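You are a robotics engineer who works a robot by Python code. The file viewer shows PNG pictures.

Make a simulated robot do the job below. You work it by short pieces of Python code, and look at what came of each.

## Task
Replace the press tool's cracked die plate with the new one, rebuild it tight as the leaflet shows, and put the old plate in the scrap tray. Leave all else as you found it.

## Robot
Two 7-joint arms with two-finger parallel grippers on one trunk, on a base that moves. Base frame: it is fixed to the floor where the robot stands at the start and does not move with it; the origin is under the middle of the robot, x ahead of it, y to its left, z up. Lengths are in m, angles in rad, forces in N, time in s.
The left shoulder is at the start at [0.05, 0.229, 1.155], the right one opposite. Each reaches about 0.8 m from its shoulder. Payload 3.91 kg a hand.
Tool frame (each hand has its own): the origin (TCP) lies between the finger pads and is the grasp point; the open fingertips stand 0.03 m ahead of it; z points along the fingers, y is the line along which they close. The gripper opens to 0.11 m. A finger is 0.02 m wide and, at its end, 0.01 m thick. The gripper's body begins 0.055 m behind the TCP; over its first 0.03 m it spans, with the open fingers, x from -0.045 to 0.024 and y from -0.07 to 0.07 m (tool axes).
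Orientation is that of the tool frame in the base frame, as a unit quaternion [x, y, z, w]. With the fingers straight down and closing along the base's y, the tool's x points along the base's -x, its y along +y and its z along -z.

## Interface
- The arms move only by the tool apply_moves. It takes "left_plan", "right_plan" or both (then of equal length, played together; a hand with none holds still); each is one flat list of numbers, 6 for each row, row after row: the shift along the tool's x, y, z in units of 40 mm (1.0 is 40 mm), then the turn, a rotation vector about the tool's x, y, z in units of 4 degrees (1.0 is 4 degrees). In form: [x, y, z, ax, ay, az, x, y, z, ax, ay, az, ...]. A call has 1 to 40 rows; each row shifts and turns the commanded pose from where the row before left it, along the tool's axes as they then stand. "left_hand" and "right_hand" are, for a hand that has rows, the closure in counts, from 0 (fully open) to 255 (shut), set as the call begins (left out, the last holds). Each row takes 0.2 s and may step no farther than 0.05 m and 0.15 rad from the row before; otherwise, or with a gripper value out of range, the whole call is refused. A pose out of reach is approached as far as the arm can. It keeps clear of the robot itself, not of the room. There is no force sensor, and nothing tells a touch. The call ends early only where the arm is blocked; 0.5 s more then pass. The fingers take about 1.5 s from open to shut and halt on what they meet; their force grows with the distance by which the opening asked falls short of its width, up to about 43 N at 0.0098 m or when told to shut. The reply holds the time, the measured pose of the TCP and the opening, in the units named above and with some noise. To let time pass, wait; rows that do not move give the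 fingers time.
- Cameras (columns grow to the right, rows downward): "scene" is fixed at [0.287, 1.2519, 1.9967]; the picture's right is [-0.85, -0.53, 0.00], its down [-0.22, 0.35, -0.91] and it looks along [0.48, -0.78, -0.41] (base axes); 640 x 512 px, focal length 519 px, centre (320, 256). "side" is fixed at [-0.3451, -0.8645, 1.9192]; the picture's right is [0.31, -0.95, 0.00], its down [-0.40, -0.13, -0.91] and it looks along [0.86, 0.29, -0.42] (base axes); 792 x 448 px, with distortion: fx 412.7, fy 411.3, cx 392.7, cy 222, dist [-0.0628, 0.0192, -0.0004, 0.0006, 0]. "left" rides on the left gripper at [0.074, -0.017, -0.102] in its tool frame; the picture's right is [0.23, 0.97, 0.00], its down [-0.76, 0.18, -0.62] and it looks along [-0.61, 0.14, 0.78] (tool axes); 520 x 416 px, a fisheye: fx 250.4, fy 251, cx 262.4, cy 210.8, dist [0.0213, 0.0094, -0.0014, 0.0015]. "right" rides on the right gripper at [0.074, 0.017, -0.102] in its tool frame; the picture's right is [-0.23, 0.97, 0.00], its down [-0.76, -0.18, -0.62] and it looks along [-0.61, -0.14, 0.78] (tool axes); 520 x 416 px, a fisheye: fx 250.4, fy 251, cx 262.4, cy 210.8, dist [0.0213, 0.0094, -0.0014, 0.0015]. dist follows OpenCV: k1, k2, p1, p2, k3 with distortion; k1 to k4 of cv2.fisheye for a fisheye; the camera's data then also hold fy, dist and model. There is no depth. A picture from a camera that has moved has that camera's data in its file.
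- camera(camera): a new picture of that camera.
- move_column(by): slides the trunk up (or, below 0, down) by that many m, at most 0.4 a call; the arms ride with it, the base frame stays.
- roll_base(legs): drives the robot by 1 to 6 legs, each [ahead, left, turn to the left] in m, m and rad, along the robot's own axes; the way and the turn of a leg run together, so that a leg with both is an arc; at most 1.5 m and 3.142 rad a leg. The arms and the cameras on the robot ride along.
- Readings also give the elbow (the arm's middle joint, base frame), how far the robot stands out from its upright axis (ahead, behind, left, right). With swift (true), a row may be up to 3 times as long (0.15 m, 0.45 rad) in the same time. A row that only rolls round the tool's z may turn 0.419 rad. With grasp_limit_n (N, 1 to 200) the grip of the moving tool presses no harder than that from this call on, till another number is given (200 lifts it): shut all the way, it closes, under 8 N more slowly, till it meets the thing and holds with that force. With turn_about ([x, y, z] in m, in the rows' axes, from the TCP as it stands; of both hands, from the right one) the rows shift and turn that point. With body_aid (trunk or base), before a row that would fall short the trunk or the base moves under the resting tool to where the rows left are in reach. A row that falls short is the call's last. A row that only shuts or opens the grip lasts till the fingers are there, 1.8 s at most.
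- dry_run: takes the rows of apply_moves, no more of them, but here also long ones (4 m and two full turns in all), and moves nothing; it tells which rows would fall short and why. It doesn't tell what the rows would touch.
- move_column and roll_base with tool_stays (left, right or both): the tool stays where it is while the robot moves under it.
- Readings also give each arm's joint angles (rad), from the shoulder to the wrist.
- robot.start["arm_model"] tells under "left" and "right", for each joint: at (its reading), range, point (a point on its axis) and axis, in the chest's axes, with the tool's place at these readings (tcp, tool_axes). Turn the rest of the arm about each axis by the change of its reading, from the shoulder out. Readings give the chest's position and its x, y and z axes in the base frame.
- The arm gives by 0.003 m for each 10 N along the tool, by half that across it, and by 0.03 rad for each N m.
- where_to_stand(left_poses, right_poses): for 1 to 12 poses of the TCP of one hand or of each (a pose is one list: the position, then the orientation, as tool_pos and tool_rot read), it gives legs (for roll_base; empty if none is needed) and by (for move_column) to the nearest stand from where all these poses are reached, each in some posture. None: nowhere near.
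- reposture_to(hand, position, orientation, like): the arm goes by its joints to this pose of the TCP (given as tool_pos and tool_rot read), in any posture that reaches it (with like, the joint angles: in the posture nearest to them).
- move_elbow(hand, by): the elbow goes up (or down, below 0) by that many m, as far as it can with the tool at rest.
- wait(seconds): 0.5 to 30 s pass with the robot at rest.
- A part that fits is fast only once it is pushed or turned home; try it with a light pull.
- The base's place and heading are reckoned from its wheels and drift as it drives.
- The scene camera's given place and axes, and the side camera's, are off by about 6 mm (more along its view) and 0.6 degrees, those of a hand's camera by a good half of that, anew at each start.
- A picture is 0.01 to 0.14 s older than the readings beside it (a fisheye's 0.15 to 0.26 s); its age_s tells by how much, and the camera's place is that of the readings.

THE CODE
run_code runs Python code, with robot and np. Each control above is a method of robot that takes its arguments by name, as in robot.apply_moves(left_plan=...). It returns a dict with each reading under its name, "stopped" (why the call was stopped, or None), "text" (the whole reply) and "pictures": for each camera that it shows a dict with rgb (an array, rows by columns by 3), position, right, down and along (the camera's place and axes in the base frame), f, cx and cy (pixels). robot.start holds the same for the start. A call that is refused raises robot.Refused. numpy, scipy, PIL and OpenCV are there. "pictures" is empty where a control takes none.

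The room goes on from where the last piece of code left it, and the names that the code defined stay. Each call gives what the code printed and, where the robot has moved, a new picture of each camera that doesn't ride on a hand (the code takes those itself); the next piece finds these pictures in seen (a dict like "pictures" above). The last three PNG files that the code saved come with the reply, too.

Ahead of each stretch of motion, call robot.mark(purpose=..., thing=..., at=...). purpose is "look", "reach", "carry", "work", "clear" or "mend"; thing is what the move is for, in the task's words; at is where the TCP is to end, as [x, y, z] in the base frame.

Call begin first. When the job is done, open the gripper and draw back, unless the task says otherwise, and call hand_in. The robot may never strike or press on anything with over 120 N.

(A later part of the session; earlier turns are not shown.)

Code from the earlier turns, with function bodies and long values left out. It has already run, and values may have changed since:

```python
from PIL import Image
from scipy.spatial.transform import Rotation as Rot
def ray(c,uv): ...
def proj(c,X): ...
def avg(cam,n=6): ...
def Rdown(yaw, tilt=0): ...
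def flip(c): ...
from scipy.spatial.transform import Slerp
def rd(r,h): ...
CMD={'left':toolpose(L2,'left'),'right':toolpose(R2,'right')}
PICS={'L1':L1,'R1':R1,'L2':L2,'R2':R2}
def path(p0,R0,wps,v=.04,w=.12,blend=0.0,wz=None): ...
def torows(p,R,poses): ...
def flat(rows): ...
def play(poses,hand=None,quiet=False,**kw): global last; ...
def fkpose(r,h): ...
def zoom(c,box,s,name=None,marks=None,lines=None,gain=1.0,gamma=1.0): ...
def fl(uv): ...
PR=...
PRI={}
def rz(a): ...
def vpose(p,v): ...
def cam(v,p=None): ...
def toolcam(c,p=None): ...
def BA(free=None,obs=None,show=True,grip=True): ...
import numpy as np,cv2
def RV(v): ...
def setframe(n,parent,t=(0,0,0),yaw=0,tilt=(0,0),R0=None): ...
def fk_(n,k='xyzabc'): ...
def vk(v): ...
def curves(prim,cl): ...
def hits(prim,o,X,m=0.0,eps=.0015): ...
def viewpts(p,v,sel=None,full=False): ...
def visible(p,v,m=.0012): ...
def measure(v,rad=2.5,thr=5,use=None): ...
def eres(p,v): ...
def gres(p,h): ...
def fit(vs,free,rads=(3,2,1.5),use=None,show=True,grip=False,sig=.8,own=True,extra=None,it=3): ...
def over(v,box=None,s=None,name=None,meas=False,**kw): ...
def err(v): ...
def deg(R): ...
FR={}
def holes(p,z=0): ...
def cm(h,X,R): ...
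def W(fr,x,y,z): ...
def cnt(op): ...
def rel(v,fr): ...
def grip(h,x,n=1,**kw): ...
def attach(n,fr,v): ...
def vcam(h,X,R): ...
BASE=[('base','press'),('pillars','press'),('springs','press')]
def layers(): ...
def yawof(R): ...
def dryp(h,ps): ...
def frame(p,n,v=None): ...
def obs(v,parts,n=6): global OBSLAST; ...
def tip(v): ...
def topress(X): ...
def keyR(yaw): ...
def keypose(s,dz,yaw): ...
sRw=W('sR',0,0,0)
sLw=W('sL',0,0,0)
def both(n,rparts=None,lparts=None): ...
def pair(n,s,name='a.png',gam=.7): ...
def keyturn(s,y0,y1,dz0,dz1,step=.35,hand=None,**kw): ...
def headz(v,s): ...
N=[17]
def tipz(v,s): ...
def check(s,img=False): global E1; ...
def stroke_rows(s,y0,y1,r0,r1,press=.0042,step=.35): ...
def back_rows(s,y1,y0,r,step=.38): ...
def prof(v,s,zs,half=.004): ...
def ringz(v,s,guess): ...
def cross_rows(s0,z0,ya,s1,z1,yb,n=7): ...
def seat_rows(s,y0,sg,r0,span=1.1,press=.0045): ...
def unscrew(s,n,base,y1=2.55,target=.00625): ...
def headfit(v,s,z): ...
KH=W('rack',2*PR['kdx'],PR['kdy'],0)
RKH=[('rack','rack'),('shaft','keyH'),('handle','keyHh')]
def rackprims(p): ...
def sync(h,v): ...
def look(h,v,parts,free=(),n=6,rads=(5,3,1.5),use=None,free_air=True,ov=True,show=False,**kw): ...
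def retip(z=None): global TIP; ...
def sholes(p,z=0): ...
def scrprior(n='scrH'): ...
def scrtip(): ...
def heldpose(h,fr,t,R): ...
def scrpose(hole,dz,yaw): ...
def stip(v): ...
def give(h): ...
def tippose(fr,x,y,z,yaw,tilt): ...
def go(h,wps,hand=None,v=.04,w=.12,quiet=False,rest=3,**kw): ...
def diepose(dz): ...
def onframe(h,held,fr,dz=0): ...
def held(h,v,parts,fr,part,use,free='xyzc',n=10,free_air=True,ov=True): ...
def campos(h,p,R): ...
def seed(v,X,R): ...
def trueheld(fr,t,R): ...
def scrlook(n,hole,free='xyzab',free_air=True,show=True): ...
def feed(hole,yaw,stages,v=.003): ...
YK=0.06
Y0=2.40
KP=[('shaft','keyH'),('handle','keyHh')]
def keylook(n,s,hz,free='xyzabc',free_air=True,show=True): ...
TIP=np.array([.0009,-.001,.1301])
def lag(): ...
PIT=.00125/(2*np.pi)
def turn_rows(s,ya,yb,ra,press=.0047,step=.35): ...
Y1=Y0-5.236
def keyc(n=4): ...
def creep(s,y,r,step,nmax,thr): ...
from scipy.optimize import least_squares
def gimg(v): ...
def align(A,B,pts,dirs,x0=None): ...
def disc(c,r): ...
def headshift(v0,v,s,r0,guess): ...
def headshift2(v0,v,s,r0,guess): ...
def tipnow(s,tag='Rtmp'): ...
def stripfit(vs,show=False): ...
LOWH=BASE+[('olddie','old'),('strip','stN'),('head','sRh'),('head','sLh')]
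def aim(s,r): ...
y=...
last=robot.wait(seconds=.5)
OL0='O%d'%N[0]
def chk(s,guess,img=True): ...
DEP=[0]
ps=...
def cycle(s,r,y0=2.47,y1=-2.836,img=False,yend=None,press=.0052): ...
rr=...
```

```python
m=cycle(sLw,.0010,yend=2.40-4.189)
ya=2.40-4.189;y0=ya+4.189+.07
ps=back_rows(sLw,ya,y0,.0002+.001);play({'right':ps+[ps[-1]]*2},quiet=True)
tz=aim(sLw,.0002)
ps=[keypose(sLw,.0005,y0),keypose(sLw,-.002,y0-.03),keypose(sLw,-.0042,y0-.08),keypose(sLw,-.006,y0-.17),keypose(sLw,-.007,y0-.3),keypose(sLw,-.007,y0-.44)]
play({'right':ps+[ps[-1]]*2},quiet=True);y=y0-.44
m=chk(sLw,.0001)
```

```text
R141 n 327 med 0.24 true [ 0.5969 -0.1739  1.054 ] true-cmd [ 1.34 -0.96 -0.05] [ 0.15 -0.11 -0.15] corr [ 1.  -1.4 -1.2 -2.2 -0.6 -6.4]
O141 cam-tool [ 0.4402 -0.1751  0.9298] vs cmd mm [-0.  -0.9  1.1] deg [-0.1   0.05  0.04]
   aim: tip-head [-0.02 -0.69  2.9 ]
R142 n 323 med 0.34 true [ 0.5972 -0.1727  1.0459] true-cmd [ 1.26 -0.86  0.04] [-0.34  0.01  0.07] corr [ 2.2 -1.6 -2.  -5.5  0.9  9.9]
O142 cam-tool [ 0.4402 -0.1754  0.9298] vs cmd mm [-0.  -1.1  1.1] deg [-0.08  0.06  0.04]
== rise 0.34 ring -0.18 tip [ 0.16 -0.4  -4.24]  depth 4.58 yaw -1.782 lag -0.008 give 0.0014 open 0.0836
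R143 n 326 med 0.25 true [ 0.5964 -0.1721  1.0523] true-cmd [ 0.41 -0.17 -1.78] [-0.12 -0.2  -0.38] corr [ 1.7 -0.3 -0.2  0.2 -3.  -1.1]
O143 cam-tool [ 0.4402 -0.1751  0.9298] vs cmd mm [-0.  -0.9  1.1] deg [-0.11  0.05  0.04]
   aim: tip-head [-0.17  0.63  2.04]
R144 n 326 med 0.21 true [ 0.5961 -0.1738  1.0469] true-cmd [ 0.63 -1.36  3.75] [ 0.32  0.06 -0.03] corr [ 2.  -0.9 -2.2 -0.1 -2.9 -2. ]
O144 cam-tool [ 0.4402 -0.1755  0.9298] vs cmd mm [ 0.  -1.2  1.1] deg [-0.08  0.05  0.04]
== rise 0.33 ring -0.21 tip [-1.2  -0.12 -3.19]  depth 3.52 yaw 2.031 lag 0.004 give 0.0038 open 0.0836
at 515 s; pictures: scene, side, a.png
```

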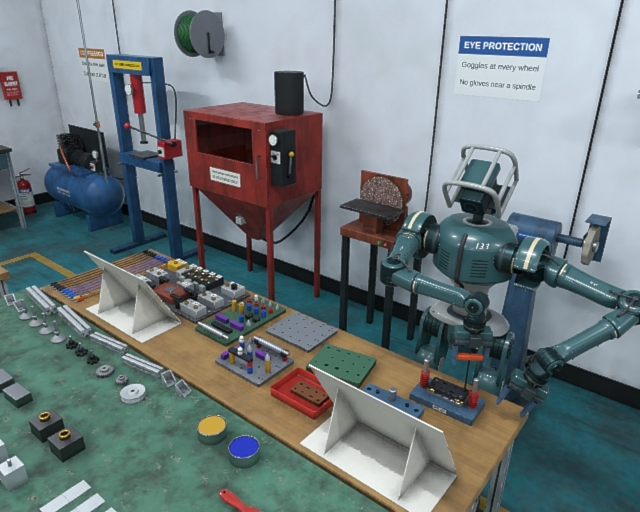

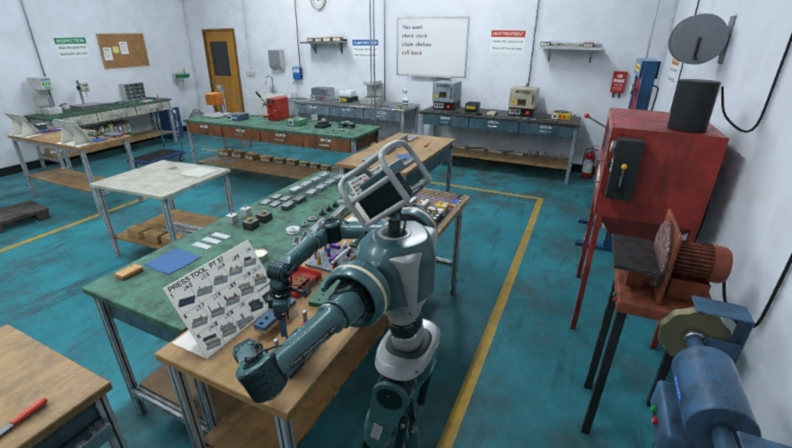

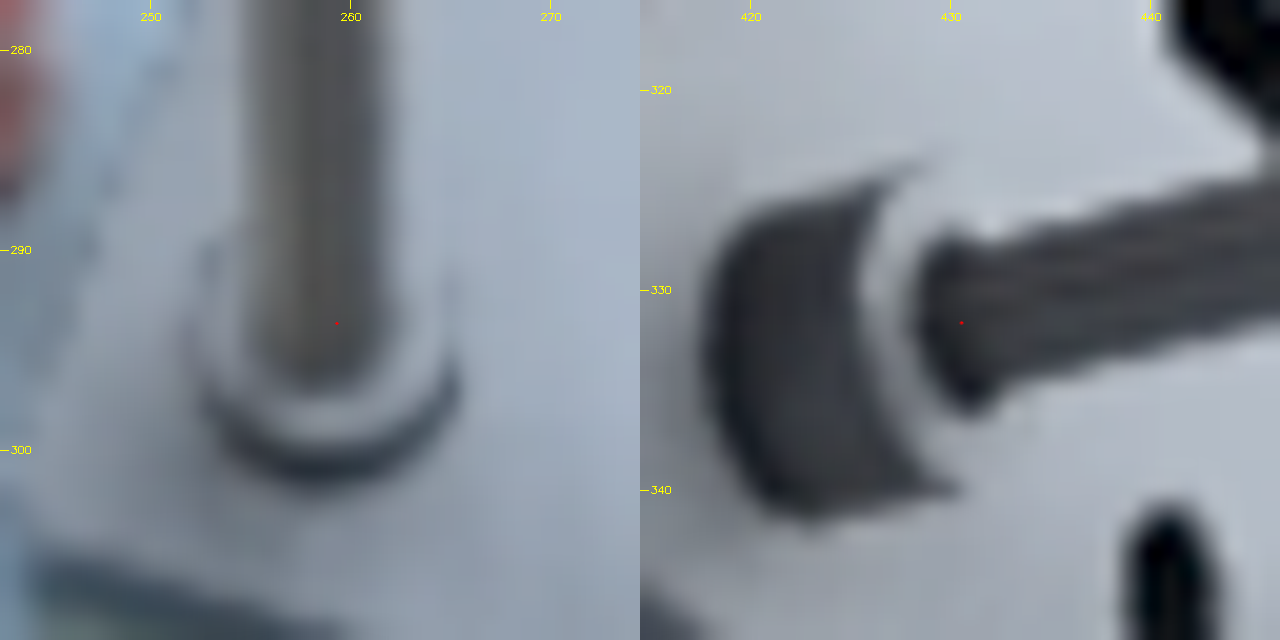

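```python
l=lag()
for i in range(34):
    if l<.011: rows=[y-.12,y-.24]
    else: rows=[y-.1]
    y=rows[-1];play({'right':[keypose(sLw,-.007,a) for a in rows]},quiet=True)
    l=lag();print('y %.3f lag %.3f z %.4f fkz %.4f open %.4f t %.1f'%(y,l,rd(last,'right')[0][2],fkpose(last,'right')[0][2],last['right_opening'],last['time']))
    if l>.032 or last['stopped'] or y<-2.7: break
last=robot.wait(seconds=.5)
m=chk(sLw,0)
```

```text
y 1.790 lag 0.010 z 1.0469 fkz 1.0465 open 0.0836 t 516.2
y 1.550 lag 0.008 z 1.0473 fkz 1.0482 open 0.0836 t 516.9
y 1.310 lag 0.012 z 1.0472 fkz 1.0471 open 0.0836 t 517.7
y 1.210 lag 0.006 z 1.0472 fkz 1.0474 open 0.0836 t 518.2
y 0.970 lag 0.009 z 1.0472 fkz 1.0477 open 0.0836 t 519.1
y 0.730 lag 0.011 z 1.0471 fkz 1.0474 open 0.0836 t 519.9
y 0.490 lag 0.017 z 1.0471 fkz 1.0473 open 0.0836 t 520.6
y 0.390 lag 0.015 z 1.0471 fkz 1.0473 open 0.0836 t 521.2
y 0.290 lag 0.019 z 1.0471 fkz 1.0462 open 0.0836 t 521.7
y 0.190 lag 0.019 z 1.0471 fkz 1.0472 open 0.0836 t 522.2
y 0.090 lag 0.020 z 1.0471 fkz 1.0467 open 0.0836 t 522.7
y -0.010 lag 0.018 z 1.0470 fkz 1.0467 open 0.0836 t 523.2
y -0.110 lag 0.018 z 1.0470 fkz 1.0471 open 0.0836 t 523.7
y -0.210 lag 0.022 z 1.0470 fkz 1.0462 open 0.0836 t 524.2
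y -0.310 lag 0.019 z 1.0470 fkz 1.0469 open 0.0836 t 524.7
y -0.410 lag 0.018 z 1.0470 fkz 1.0467 open 0.0836 t 525.3
y -0.510 lag 0.017 z 1.0470 fkz 1.0467 open 0.0836 t 526.0
y -0.610 lag 0.020 z 1.0470 fkz 1.0467 open 0.0836 t 526.7
y -0.710 lag 0.023 z 1.0470 fkz 1.0468 open 0.0836 t 527.2
y -0.810 lag 0.029 z 1.0472 fkz 1.0465 open 0.0836 t 527.8
y -0.910 lag 0.026 z 1.0472 fkz 1.0473 open 0.0836 t 528.3
y -1.010 lag 0.041 z 1.0472 fkz 1.0469 open 0.0836 t 528.9
R145 n 254 med 0.27 true [ 0.5968 -0.1732  1.0463] true-cmd [ 1.44 -0.81  3.17] [ 0.07 -0.29  1.37] corr [ 2.9 -1.3 -0.7 -2.1 -1.3  1.3]
O145 cam-tool [ 0.44   -0.1751  0.9298] vs cmd mm [-0.2 -0.9  1.1] deg [-0.1   0.04  0.04]
== rise 0.28 ring -0.41 tip [ 0.42 -0.14 -3.77]  depth 4.05 yaw -0.984 lag 0.025 give 0.0040 open 0.0836
at 529 s; pictures: scene, side, a.png
```

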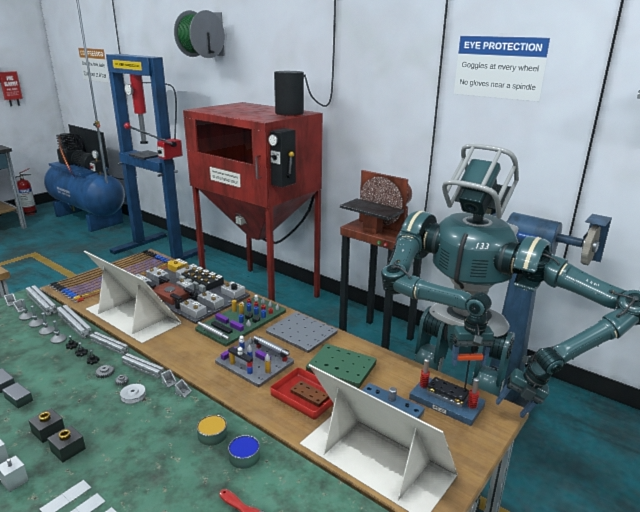

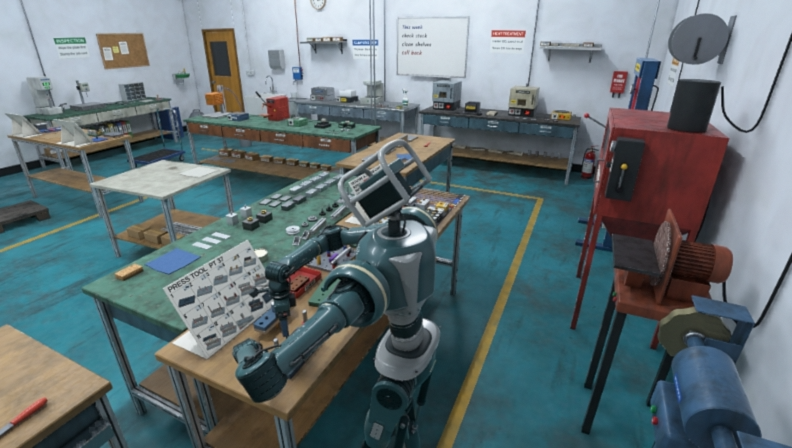

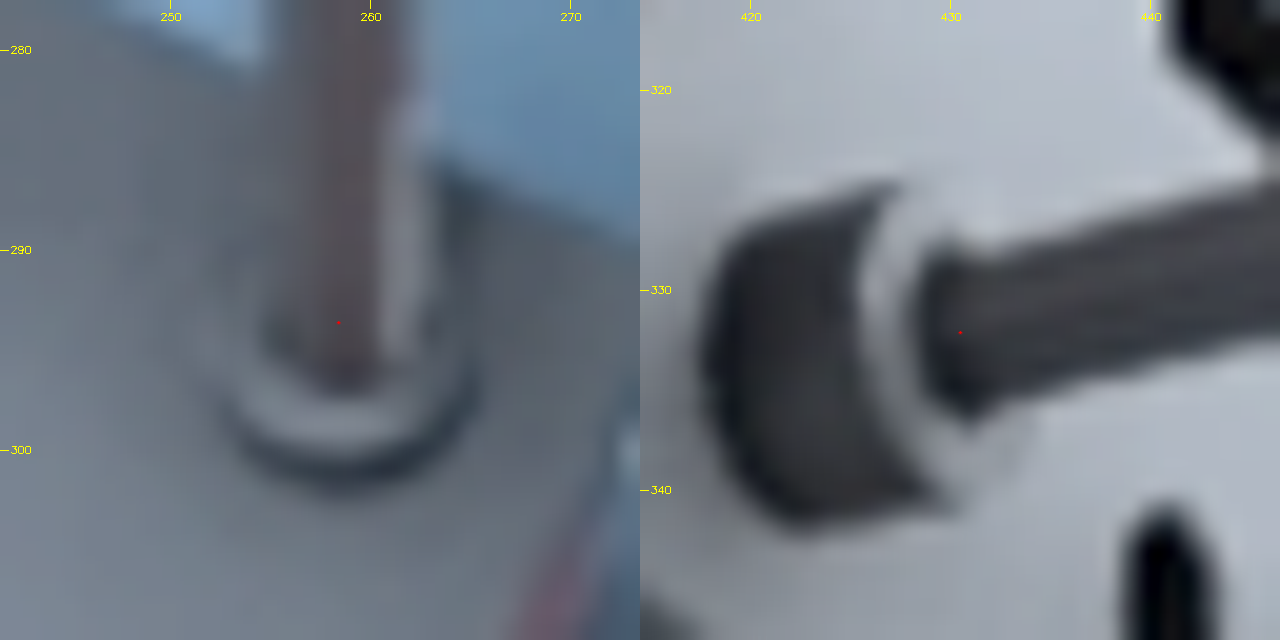

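```python
y-=.07;play({'right':[keypose(sLw,-.007,y)]},quiet=True);print(y,lag())
last=robot.wait(seconds=.5);print(lag())
m=chk(sLw,0,img=False)
stripfit(['R%d'%N[0],'O%d'%N[0],'R144'],show=True)
```

```text
-1.0800000000000003 0.03807374354493611
0.019219402796760734
R146 n 269 med 0.25 true [ 0.5969 -0.1734  1.0462] true-cmd [ 1.51 -0.92  2.99] [ 0.05 -0.33  0.98] corr [ 2.8 -0.1 -1.6 -2.4 -0.8  3. ]
O146 cam-tool [ 0.44   -0.1751  0.9298] vs cmd mm [-0.2 -0.9  1.1] deg [-0.1   0.04  0.04]
== rise 0.25 ring -0.41 tip [ 0.57 -0.29 -3.94]  depth 4.19 yaw -1.061 lag 0.019 give 0.0040 open 0.0836
['R146', 'O146', 'R144'] [-0.57, 0.77, 36.94, 0.0, 0.0, 3.22]
at 530 s; pictures: scene, side, R146o.png, O146o.png
```

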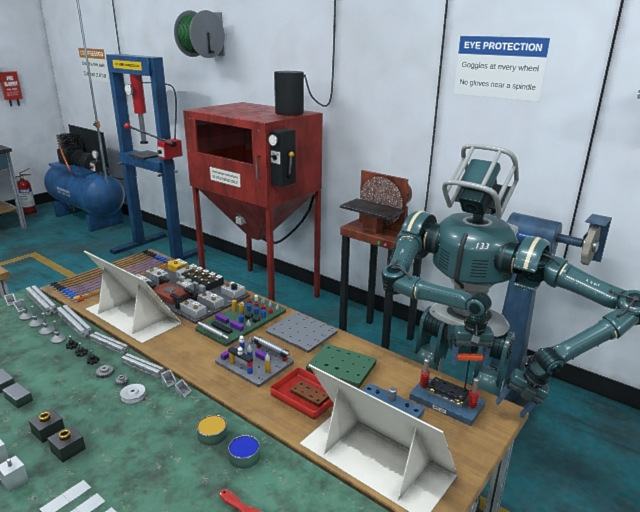

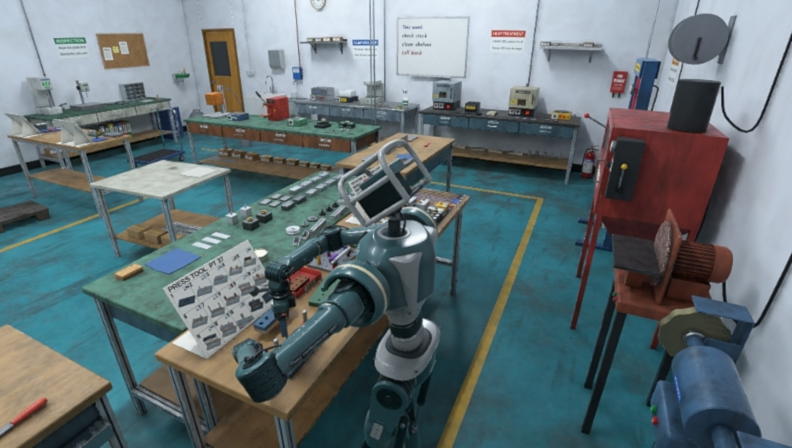

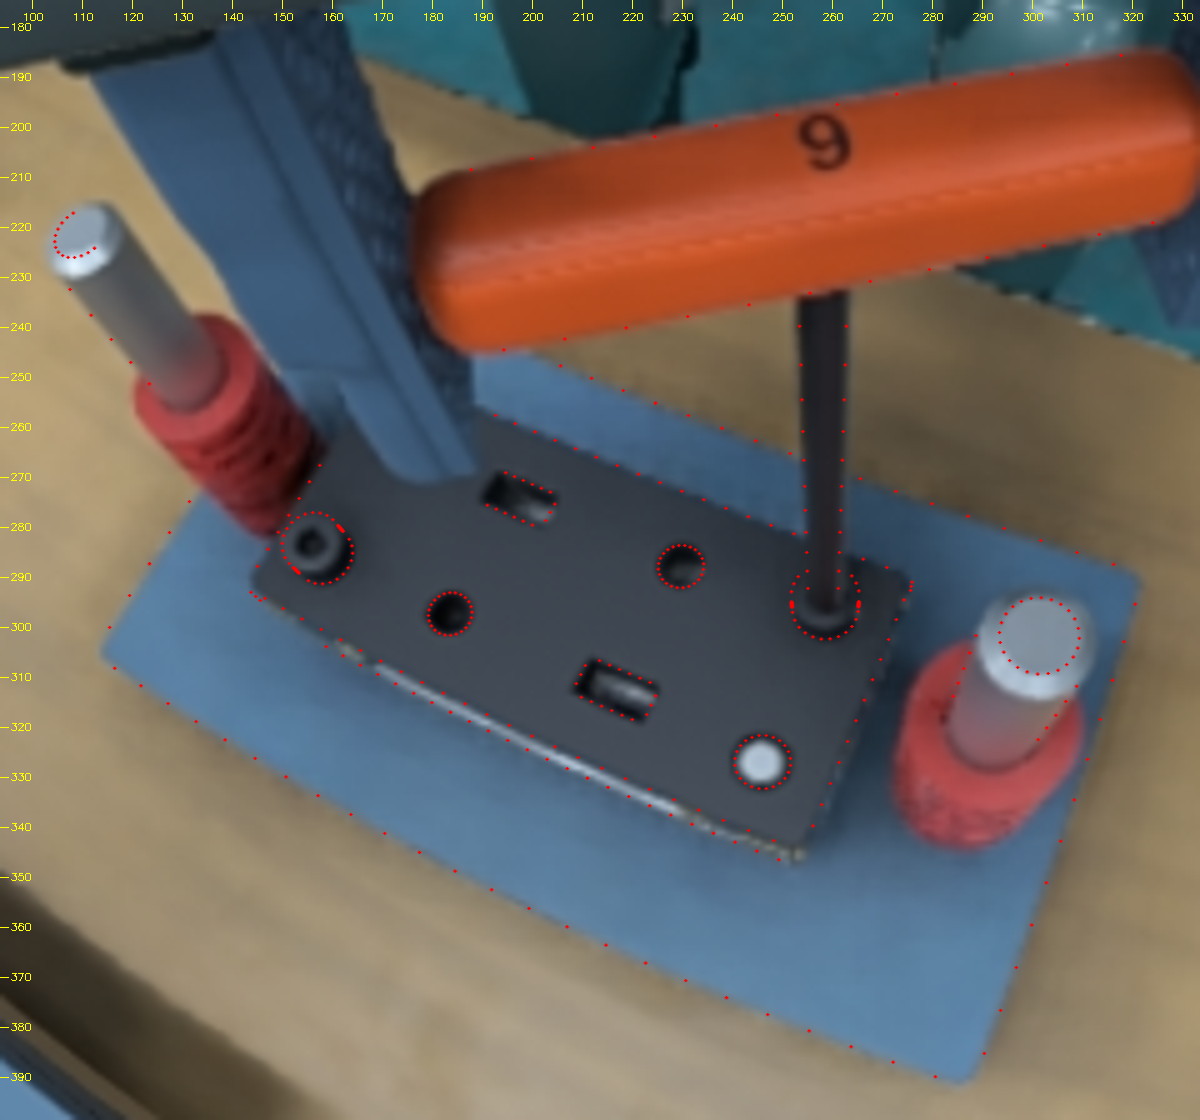

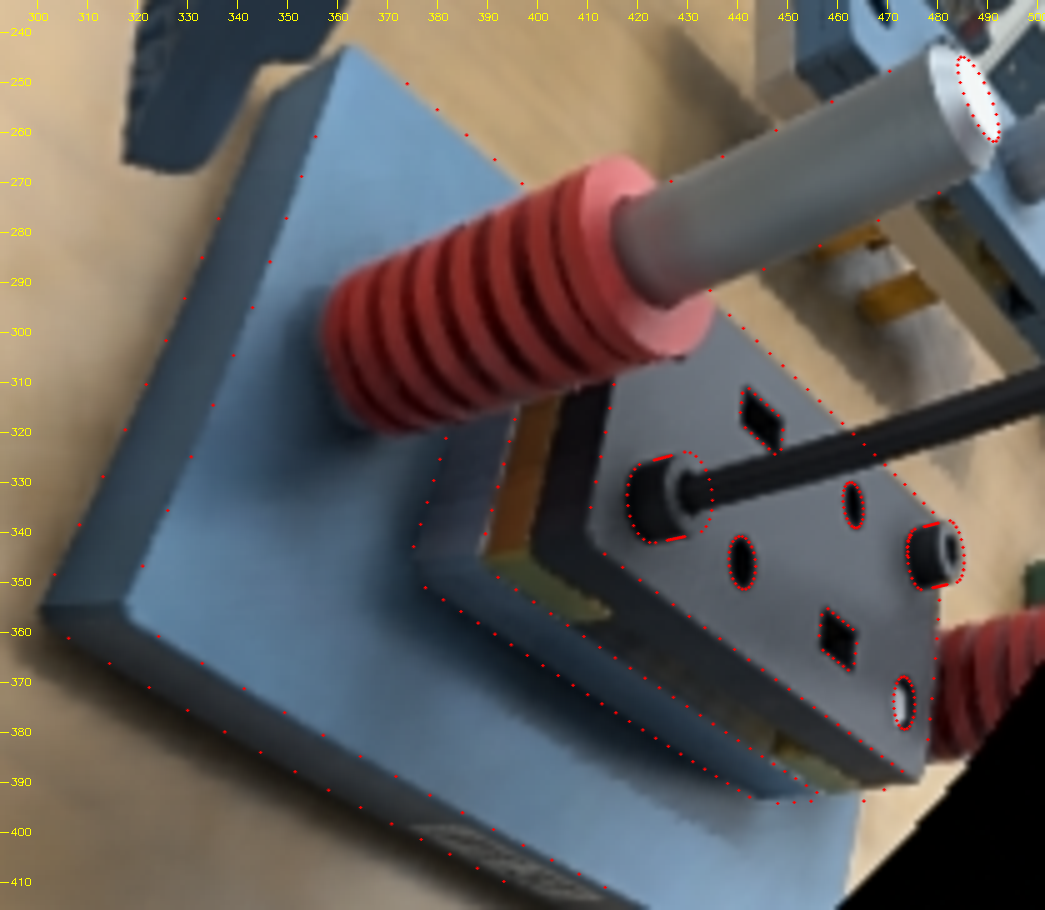

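```python
print([round(PR[k],4) for k in fk_('topP')],[round(PR[k],4) for k in fk_('top')],[round(PR[k],4) for k in fk_('topH')],FR['topH'],FR['top'][0])
pk,Rk=keypose(KH,.009,YK)
ps0=[keypose(sLw,-.005,y+.07),keypose(sLw,-.001,y+.13),keypose(sLw,.006,y+.15)]
kp=lambda x,y_,z,yaw: keypose(W('press',x,y_,z),0,yaw)
wp=[(*kp(-.035,.002,.068,-.8),.015),kp(.04,.046,.078,-.55),kp(.12,.062,.078,-.35),keypose(KH+[-.07,-.005,0],.06,YK),(*keypose(KH+[-.003,0,0],.028,YK),.025),(pk,Rk,.012)]
psR=ps0+path(*ps0[-1],wp,.035,.12)
tP=np.array([PR['topP.x'],PR['topP.y'],PR['topP.z']]);yP=PR['topP.c']
RT=Rdown(np.pi+yP);pT=np.array([tP[0],tP[1],.957])
q0,Q0=CMD['left'];mid=Slerp([0,1],Rot.from_matrix([Q0,RT]))
wp=[(q0+[.0,.015,.045],mid(.1).as_matrix()),(np.array([.48,-.08,1.02]),mid(.5).as_matrix()),(np.array([.60,-.03,1.025]),mid(.9).as_matrix()),(pT+[-.05,0,.05],RT),(pT+[-.003,0,.03],RT,.02),(pT,RT,.015)]
psL=path(q0,Q0,wp,.035,.125)
psL=[(q0,Q0)]*7+psL
n=max(len(psL),len(psR));psL+=[psL[-1]]*(n-len(psL));psR+=[psR[-1]]*(n-len(psR))
rr_=robot.dry_run(left_plan=flat(torows(*CMD['left'],psL)),right_plan=flat(torows(*CMD['right'],psR)));print(rr_['text'])
for a,b in zip(psL,psR): print(np.round(topress(a[0])*1e3),np.round(topress(campos('left',*a))*1e3),[np.round(topress(a[0]+a[1]@[0,s*.042,.03])*1e3) for s in(-1,1)],'| tip',np.round(topress(b[0]+b[1]@TIP)*1e3))
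```

```text
[0.7804, -0.0072, 0.914, 0.0251, -0.0185, -0.0928] [-0.0003, 0.0001, 0.0948, 0.0, 0.0, 0.0003] [0.0008, 0.0003, -0.0097, 0.0248, 0.0224, -0.0088] ('tool', array([[ 1.    , -0.0062,  0.0024],
       [-0.0062, -1.    ,  0.002 ],
       [ 0.0024, -0.002 , -1.    ]])) press
every row is in reach
[-204.  -32.   54.] [-202. -109.  155.] [array([-157.,  -16.,   41.]), array([-231.,  -41.,   10.])] | tip [-50. -15.  40.]
[-204.  -32.   54.] [-202. -109.  155.] [array([-157.,  -16.,   41.]), array([-231.,  -41.,   10.])] | tip [-50. -15.  44.]
[-204.  -32.   54.] [-202. -109.  155.] [array([-157.,  -16.,   41.]), array([-231.,  -41.,   10.])] | tip [-50. -15.  51.]
[-204.  -32.   54.] [-202. -109.  155.] [array([-157.,  -16.,   41.]), array([-231.,  -41.,   10.])] | tip [-47. -11.  55.]
[-204.  -32.   54.] [-202. -109.  155.] [array([-157.,  -16.,   41.]), array([-231.,  -41.,   10.])] | tip [-40.  -2.  64.]
[-204.  -32.   54.] [-202. -109.  155.] [array([-157.,  -16.,   41.]), array([-231.,  -41.,   10.])] | tip [-21.  12.  70.]
[-204.  -32.   54.] [-202. -109.  155.] [array([-157.,  -16.,   41.]), array([-231.,  -41.,   10.])] | tip [ 8. 29. 74.]
[-205.  -27.   69.] [-198. -103.  171.] [array([-158.,   -9.,   57.]), array([-231.,  -37.,   26.])] | tip [37. 46. 78.]
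[-205.  -16.   99.] [-190.  -88.  203.] [array([-161.,    6.,   85.]), array([-231.,  -29.,   57.])] | tip [70. 53. 78.]
[-198.    3.  110.] [-173.  -64.  215.] [array([-156.,   29.,   94.]), array([-223.,  -15.,   69.])] | tip [103.  59.  78.]
[-191.   22.  121.] [-156.  -38.  227.] [array([-153.,   52.,  103.]), array([-214.,    0.,   80.])] | tip [136.  65.  77.]
[-183.   41.  131.] [-140.  -12.  238.] [array([-149.,   75.,  112.]), array([-205.,   15.,   92.])] | tip [169.  69.  74.]
[-176.   60.  142.] [-125.   16.  249.] [array([-146.,   97.,  121.]), array([-196.,   31.,  104.])] | tip [203.  73.  72.]
[-155.   76.  146.] [-97.  41. 253.] [array([-130.,  115.,  123.]), array([-172.,   43.,  109.])] | tip [236.  77.  70.]
[-129.   90.  147.] [-65.  65. 254.] [array([-109.,  130.,  123.]), array([-143.,   54.,  112.])] | tip [270.  81.  67.]
[-103.  104.  148.] [-35.  90. 254.] [array([-88., 146., 122.]), array([-113.,   66.,  114.])] | tip [303.  85.  65.]
[-77. 118. 149.] [ -5. 115. 254.] [array([-67., 160., 122.]), array([-84.,  78., 117.])] | tip [336.  89.  62.]
[-49. 130. 149.] [ 24. 136. 252.] [array([-43., 172., 120.]), array([-53.,  89., 117.])] | tip [370.  93.  60.]
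[-17. 139. 144.] [ 56. 147. 247.] [array([-13., 181., 115.]), array([-20.,  97., 113.])] | tip [400.  97.  56.]
[ 15. 147. 140.] [ 89. 159. 242.] [array([ 17., 190., 110.]), array([ 13., 106., 109.])] | tip [421. 101.  45.]
[ 47. 156. 135.] [120. 171. 237.] [array([ 47., 198., 105.]), array([ 46., 114., 105.])] | tip [443. 104.  35.]
[ 74. 163. 130.] [148. 180. 232.] [array([ 74., 205., 100.]), array([ 74., 121., 100.])] | tip [461. 108.  24.]
[ 91. 164. 122.] [165. 181. 224.] [array([ 91., 206.,  92.]), array([ 91., 122.,  92.])] | tip [463. 108.  13.]
[109. 166. 115.] [183. 183. 217.] [array([109., 208.,  85.]), array([109., 124.,  85.])] | tip [464. 108.   7.]
[116. 167. 103.] [190. 184. 205.] [array([116., 209.,  73.]), array([116., 125.,  73.])] | tip [464. 108.   7.]
[118. 167.  89.] [192. 184. 191.] [array([117., 209.,  59.]), array([118., 125.,  59.])] | tip [464. 108.   7.]
[118. 167.  82.] [192. 184. 184.] [array([118., 209.,  52.]), array([118., 125.,  52.])] | tip [464. 108.   7.]
at 530 s; pictures: scene, side
```

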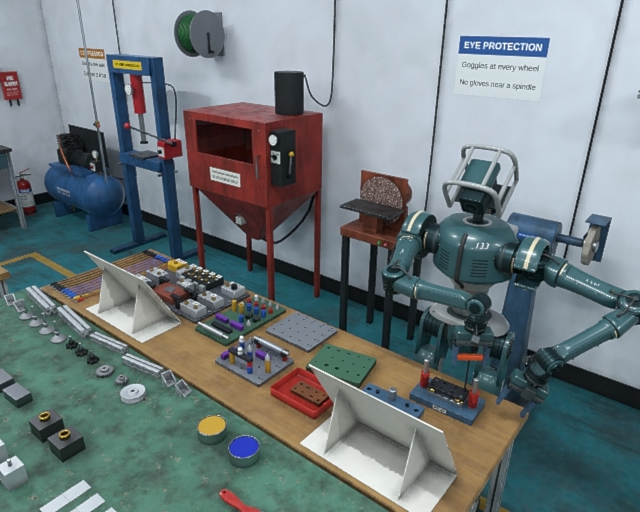

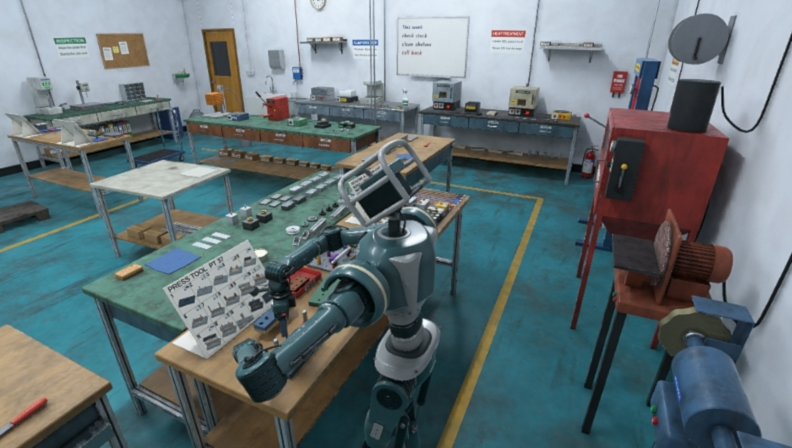

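```python
robot.mark(purpose='carry',thing='T-key',at=[float(KH[0]),float(KH[1]),.984])
play({'left':psL+[psL[-1]]*3,'right':psR+[psR[-1]]*3},{'left':cnt(.075)})
c=look('right','R147',RKH,use=['rack'],n=10,ov=False)
print('tip-hole',tipz('R147',KH).round(2))
u=np.round(fl(proj(cam('R147'),KH))).astype(int).ravel();X,R=vpose(PR,'R147')
zoom(PICS['R147'],(u[0]-25,u[1]-25,u[0]+25,u[1]+25),14,'a.png',marks=[(proj(cam('R147'),np.array([KH])),(255,0,0)),(proj(cam('R147'),np.array([X+R@TIP])),(0,255,0))],gamma=.8)
PR['topP.a']=PR['topP.b']=0
c=look('left','L147',BASE+[('top','topP')],use=['base','pillars'],n=10,ov=False)
PRI['topP.z']=(.9135,.0008)
fit(['L147'],fk_('topP','xyzc'),rads=(5,3,1.5),use=['top'],own=False,show=False);print([round(PR[k],4) for k in fk_('topP')]);over('L147')
```

```text
left t 536.5 pos [ 0.7807 -0.0067  0.9571] err mm [0.3 0.5 0.1] deg [0.13 0.22 0.28] open 0.0746 q [ 1.31 -0.01 -1.56  0.88 -1.79  1.42 -0.65] chest z 1.2793
right t 536.5 pos [ 1.1183 -0.0985  1.0139] err mm [-0.5  0.4  1.5] deg [ 0.17 -0.31  0.35] open 0.0832 q [ 1.29  1.03 -1.41  1.54 -1.73  1.48 -1.24] chest z 1.2793
R147 n 251 med 0.29 true [ 1.1182 -0.0984  1.014 ] true-cmd [-0.61  0.41  1.59] [ 0.18 -0.41  0.24] corr [ 0.8 -0.8 -0.5 -1.2 -1.3  1.5]
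tip-hole [-1.36  1.34 10.66]
L147 n 22 med 0.81 true [ 0.7805 -0.0058  0.9587] true-cmd [0.06 1.38 1.74] [0.11 0.11 0.33] corr [-0.   0.2  0.2  0.4 -0.4 -0.4]
[0.7803, -0.0044, 0.9146, 0, 0, -0.1035]
at 537 s; pictures: scene, side, a.png, L147o.png
```

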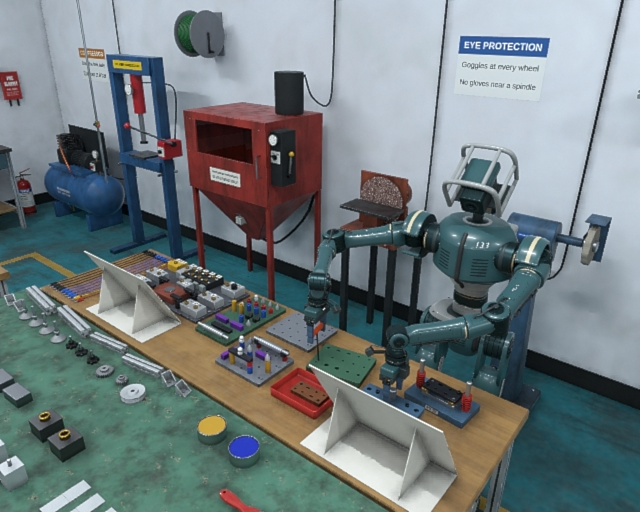

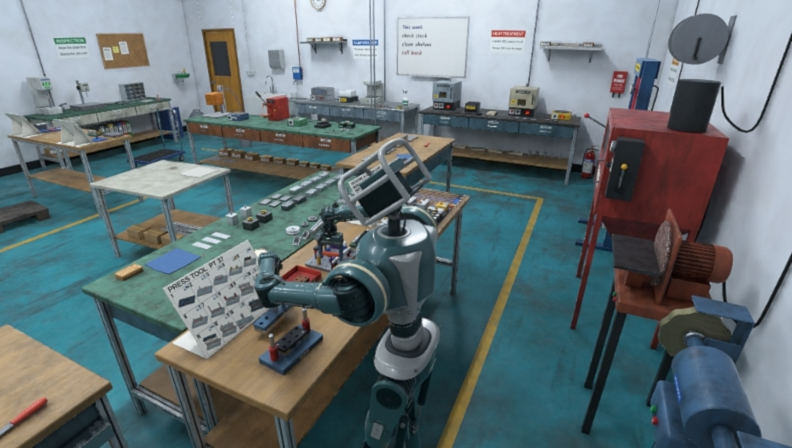

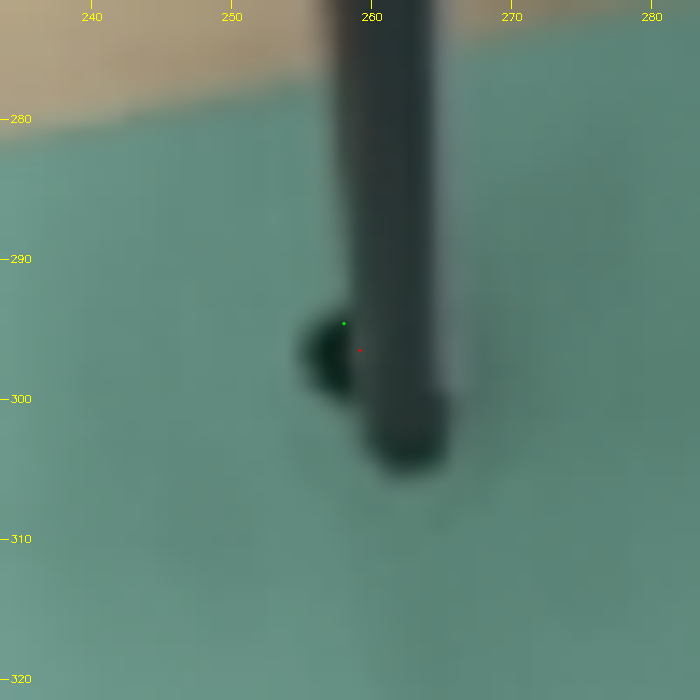

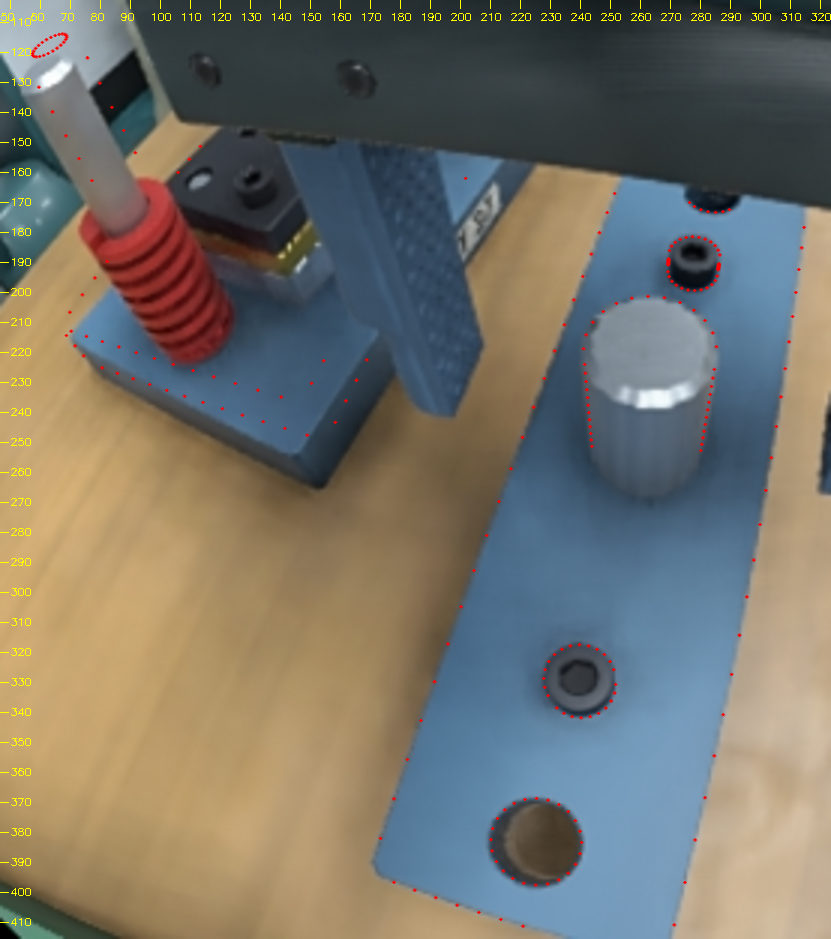

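```python
sc=avg('scene',8);sd=avg('side',8)
a=zoom(sc,(340,340,520,460),6,gamma=.8);b=zoom(sd,(230,280,350,390),7,gamma=.8)
Image.fromarray(a).save('a.png');Image.fromarray(b).save('b.png')
Image.fromarray(np.hstack([np.array(Image.fromarray(flip(PICS[v])).resize((1040,832),Image.BICUBIC)) for v in('L147','R147')])).save('c.png')
```

```text
at 537 s; pictures: a.png, b.png
```

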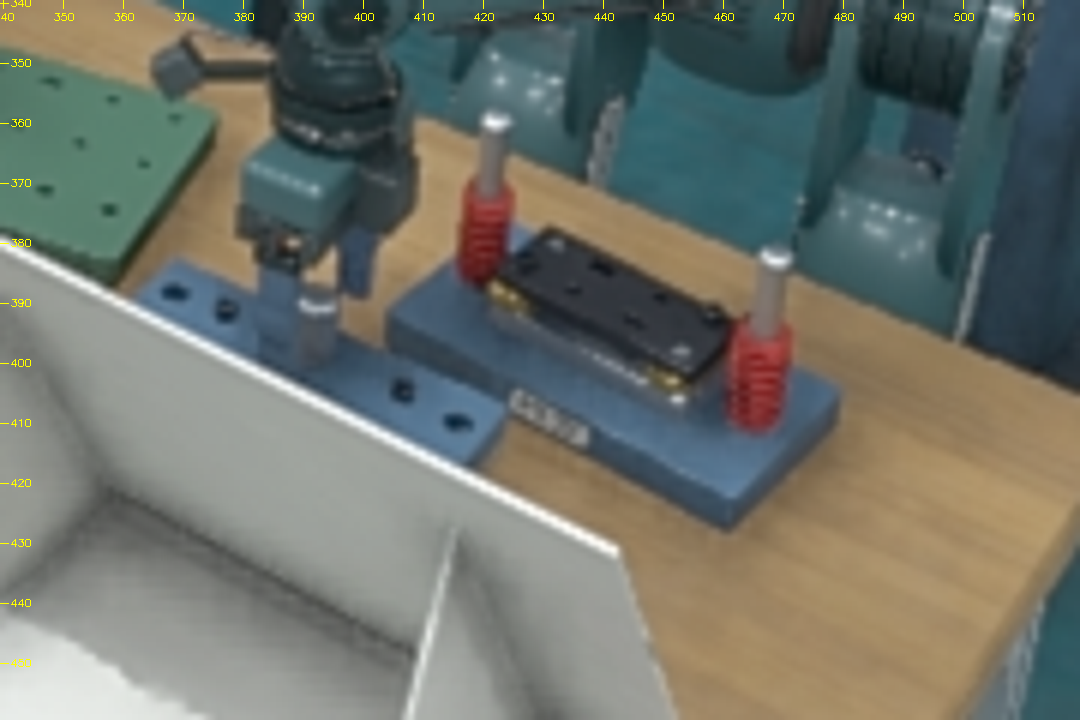

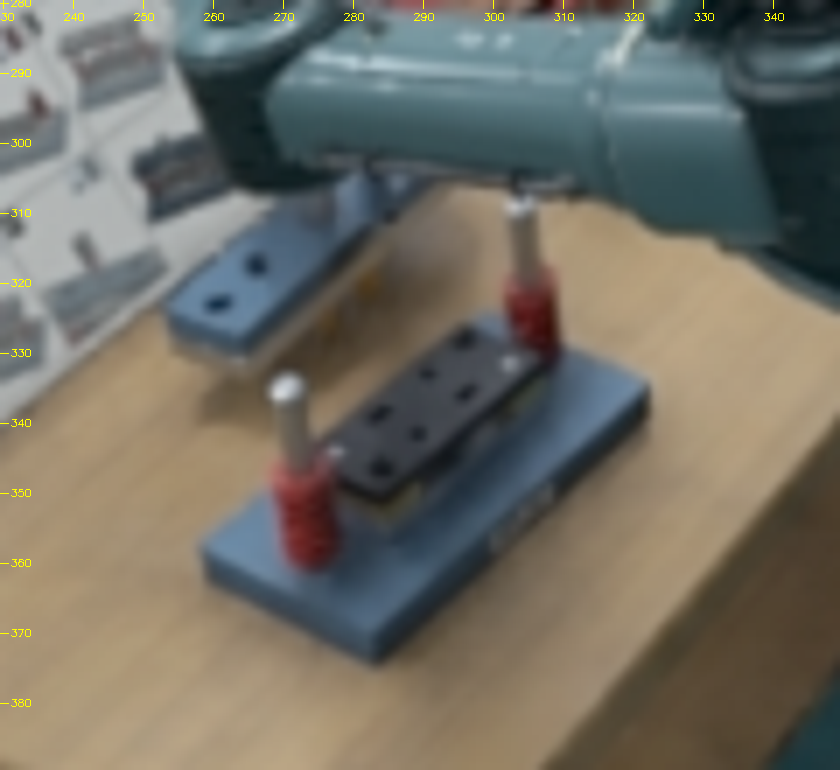

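```python
PRESS0=[PR[k] for k in fk_('press')];print(PRESS0,{k:PRI.get(k) for k in fk_('press')})
v='L147'
for k,x in zip(vk(v),[.0016,-.001,0,0,0,0]): PR[k]=x
PR['topP.x'],PR['topP.y'],PR['topP.z'],PR['topP.c']=.7804,-.0072,.9140,-.0928
PICS[v]['parts']=[('top','topP')];fit([v],[],rads=(6,4,2,1.5),use=['top'],show=False);print([round(PR[k]*1e3,2) for k in vk(v)])
c=cam(v)
def onz(c,uv,z):
    d=np.ravel(ray(c,uv));return c['position']+d*(z-c['position'][2])/d[2]
pts={'BR':((145,254),.875,(.1094,.0596)),'FR':((70,214),.875,(.1094,-.0596)),'pilR':((64,125),.9857,(.0851,0)),'scrR':((133,161),.920,(.0486,.0158))}
Aw=np.array([onz(c,fl(np.array(p[0],float)).ravel(),p[1])[:2] for p in pts.values()]);Bm=np.array([p[2] for p in pts.values()])
f=lambda x:((Bm@rz(x[2])[:2,:2].T+x[:2])-Aw).ravel()
s=least_squares(f,[.65,-.15,-.1]);print(s.x,f(s.x).round(4))
PR['press.x'],PR['press.y'],PR['press.c']=s.x
PICS[v]['parts']=BASE+[('olddie','old'),('strip','stN'),('head','sRh'),('head','sLh'),('top','topP')]
for k in fk_('press','xyc'): PRI[k]=(PR[k],.02)
fit([v],fk_('press','xyc'),rads=(6,4,2,1.5),use=['base','pillars','strip','head'],own=False,show=False)
print([round(PR[k],4) for k in fk_('press')],np.median(np.abs(eres(PR,v))));over(v,(40,100,240,280),s=6)
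```

```text
[0.6467086093095802, -0.16200643146922858, 0.8750103123982458, 0.0, 0.0, -0.09562408185825301] {'press.x': None, 'press.y': None, 'press.z': None, 'press.a': None, 'press.b': None, 'press.c': None}
[0.13, -2.46, -0.53, -1.44, 1.27, 9.18]
[ 0.6607 -0.1434 -0.2227] [ 0.0006  0.0011 -0.0002  0.0006 -0.0009 -0.0015  0.0004 -0.0002]
[np.float64(0.6618), np.float64(-0.1458), 0.875, 0.0, 0.0, np.float64(-0.2163)] 0.23849846978984926
at 537 s; pictures: L147o.png
```

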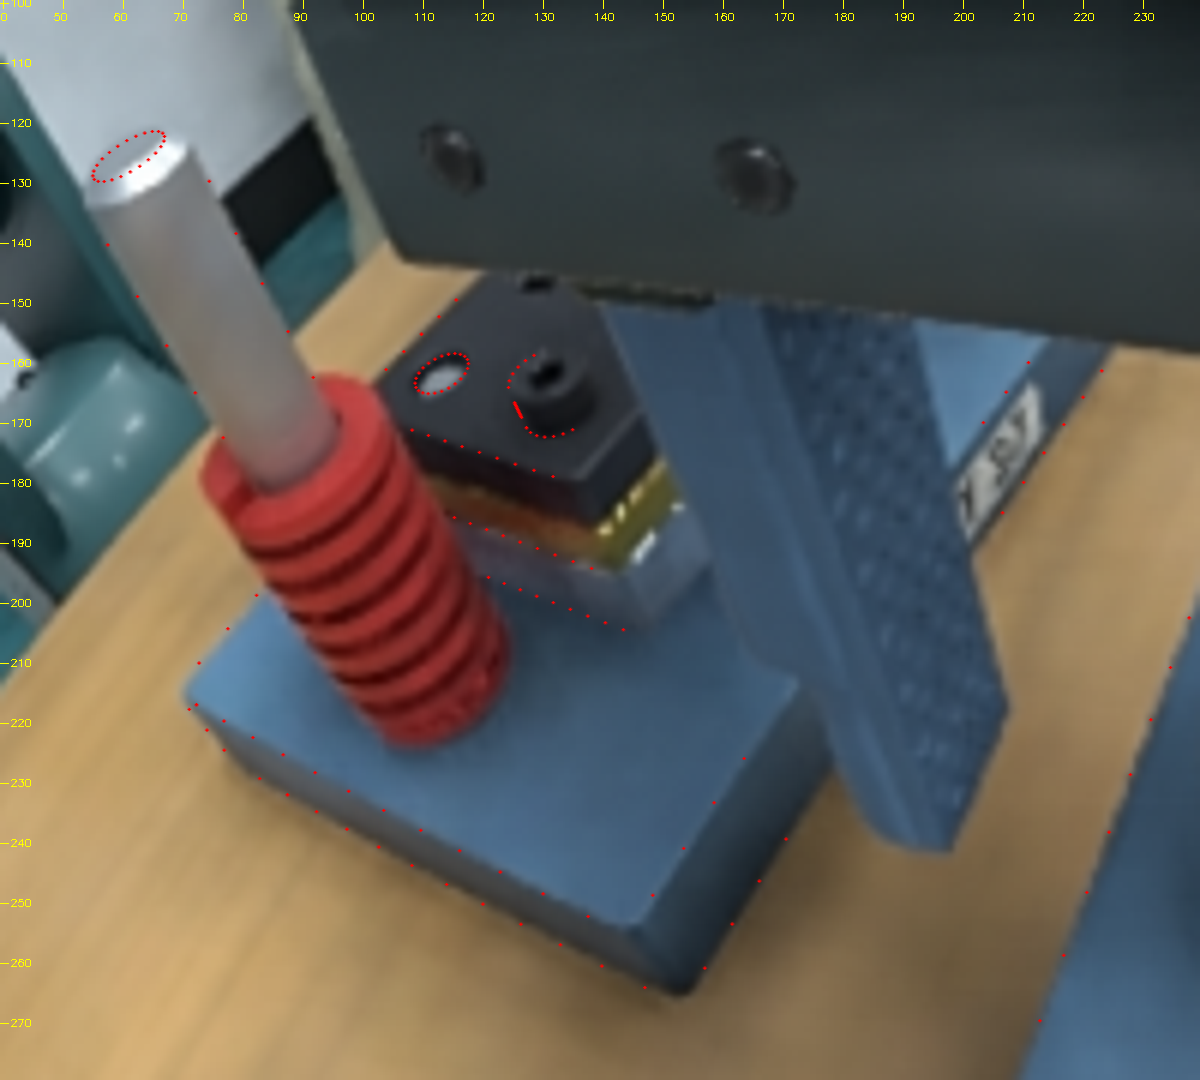

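```python
PRESS1=[float(PR[k]) for k in fk_('press')]
for k,x in zip(fk_('press'),PRESS0): PR[k]=x
for v,g in (('O25',0),('O26',0),('O27',.8),('O28',1.8),('O29',2.9),('O30',3.9),('O31',5),('O32',6),('O33',6.2)):
    print(v,headshift2('O26',v,sLw,0,g)[0],'ring %.2f'%ringz(v,sLw,g/1e3))
for v,g in (('O13',0),('O14',0),('O15',.4),('O16',.8),('O17',.8),('O18',1.8),('O19',2.9),('O20',3.9),('O21',5),('O22',6),('O23',6.2)):
    print(v,headshift2('O13',v,sRw,0,g)[0])
for v,g in (('O131',-.2),('O132',-1),('O134',-2.1),('O136',-3.1),('O138',-4.2),('O140',-5.2),('O142',-6),('O143',-6),('O144',-6.1),('O145',-6.2),('O146',-6.2)):
    print(v,headshift2('O130',v,sLw,.0062,g)[0],headshift2('O143',v,sLw,0,g+6.05)[0],'ring %.2f'%ringz(v,sLw,(5.9+g)/1e3))
for k,x in zip(fk_('press'),PRESS1): PR[k]=x
over('R147')
```

```text
O25 [-0.19 -0.12] ring 0.20
O26 [0. 0.] ring 0.12
O27 [0.8  0.51] ring 0.81
O28 [1.86 1.07] ring 1.87
O29 [2.82 1.16] ring 2.96
O30 [4.03 1.44] ring 4.01
O31 [5.1  5.57] ring 5.01
O32 [6.17 9.55] ring 6.06
O33 [ 6.36 14.02] ring 6.28
O13 [0. 0.]
O14 [-0.26 -0.16]
O15 [0.33 0.23]
O16 [0.58 0.5 ]
O17 [0.76 0.51]
O18 [1.52 0.78]
O19 [2.76 0.92]
O20 [3.92 4.26]
O21 [4.86 5.34]
O22 [5.68 6.04]
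O23 [6.19 6.29]
O131 [-0.18 -0.2 ] [6.02 9.25] ring 5.73
O132 [-0.86 -0.69] [5.22 9.04] ring 4.88
O134 [-1.94 -2.11] [ 4.17 -0.74] ring 3.84
O136 [-2.85 -2.72] [3.19 1.24] ring 2.81
O138 [-3.9  -3.39] [2.3  1.39] ring 1.64
O140 [-4.89 -4.16] [0.97 0.76] ring 0.66
O142 [-5.91 -5.2 ] [0.05 0.09] ring -0.18
O143 [-5.91 -5.3 ] [-0.  0.] ring -0.16
O144 [-5.92 -5.46] [0.02 0.05] ring -0.21
O145 [-5.97 -5.16] [-0.16 -0.14] ring -0.41
O146 [-6.   -5.31] [-0.15 -0.14] ring -0.50
at 537 s; pictures: R147o.png
```

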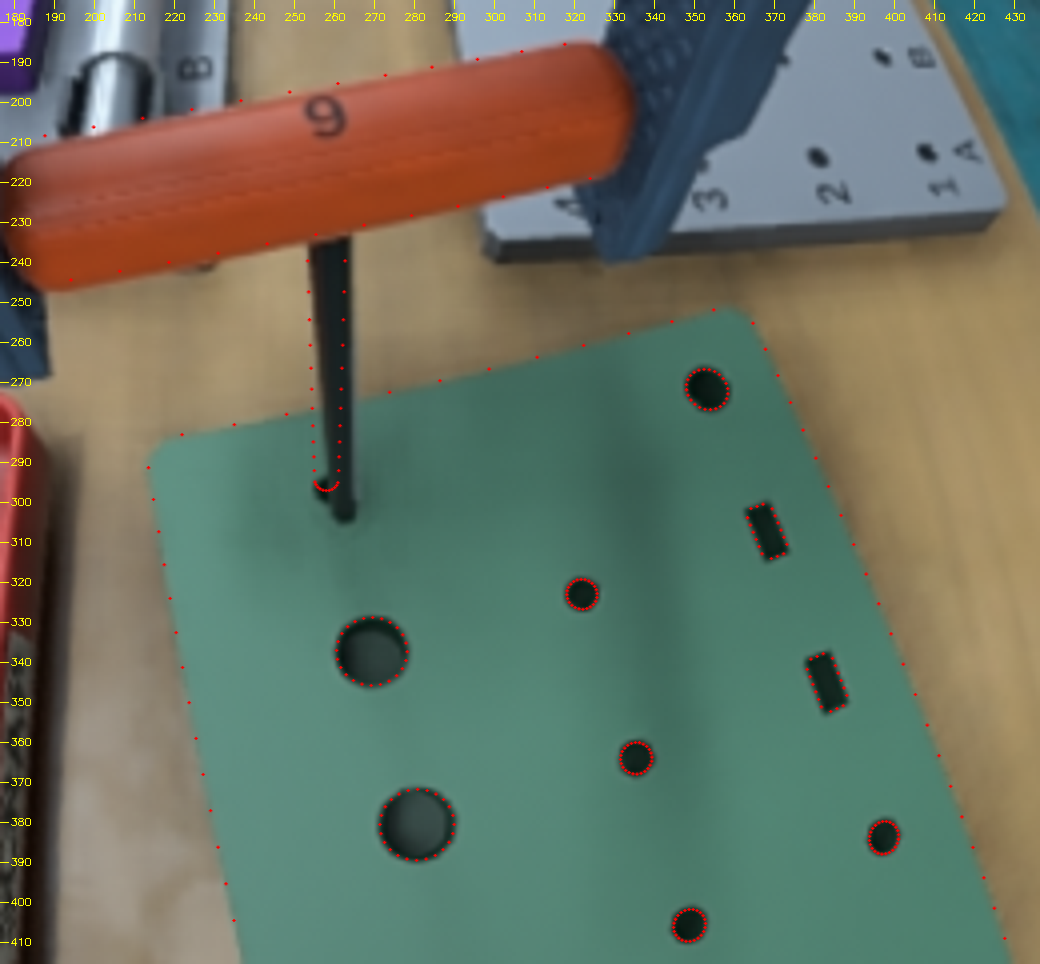

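```python
K0={k:PR[k] for k in fk_('keyH')}
tc=toolcam(PICS['R147']);d=np.ravel(ray(tc,fl(np.array([262.6,302.4])).ravel()));t0=tc['position']+d*(.131-tc['position'][2])/d[2];print('tip by ray (uncalibrated mount)',t0)
d=np.ravel(ray(tc,fl(np.array([258.0,294.6])).ravel()));print('old',tc['position']+d*(.1301-tc['position'][2])/d[2])
def ktip():
    t,Q=frame(PR,'keyH','R147');X,R=vpose(PR,'R147');return R.T@(t+Q@[0,0,-.1267]-X)
best=least_squares(lambda x:(PR.update({'keyH.a':x[0],'keyH.b':x[1]}),(ktip()-t0)[:2])[1],[0,0]);print(best.x)
PRI.update({'keyH.x':(0,.002),'keyH.y':(0,.0007),'keyH.z':(.0042,.001),'keyH.a':(best.x[0],.05),'keyH.b':(best.x[1],.05),'keyH.c':(0,.05)})
fit(['R147'],fk_('keyH'),rads=(4,2,1.5),use=['shaft','handle'],own=False,show=False)
print([round(PR[k],4) for k in fk_('keyH')],ktip());over('R147',(165,175,345,320),s=7)
```

```text
tip by ray (uncalibrated mount) [ 0.0091 -0.0035  0.131 ]
old [ 0.0009 -0.0009  0.1301]
[0.0261 0.0777]
[0.0002, 0.0004, 0.0035, np.float64(0.0274), np.float64(0.0758), -0.0063] [ 0.0098 -0.0031  0.1298]
at 537 s; pictures: R147o.png
```

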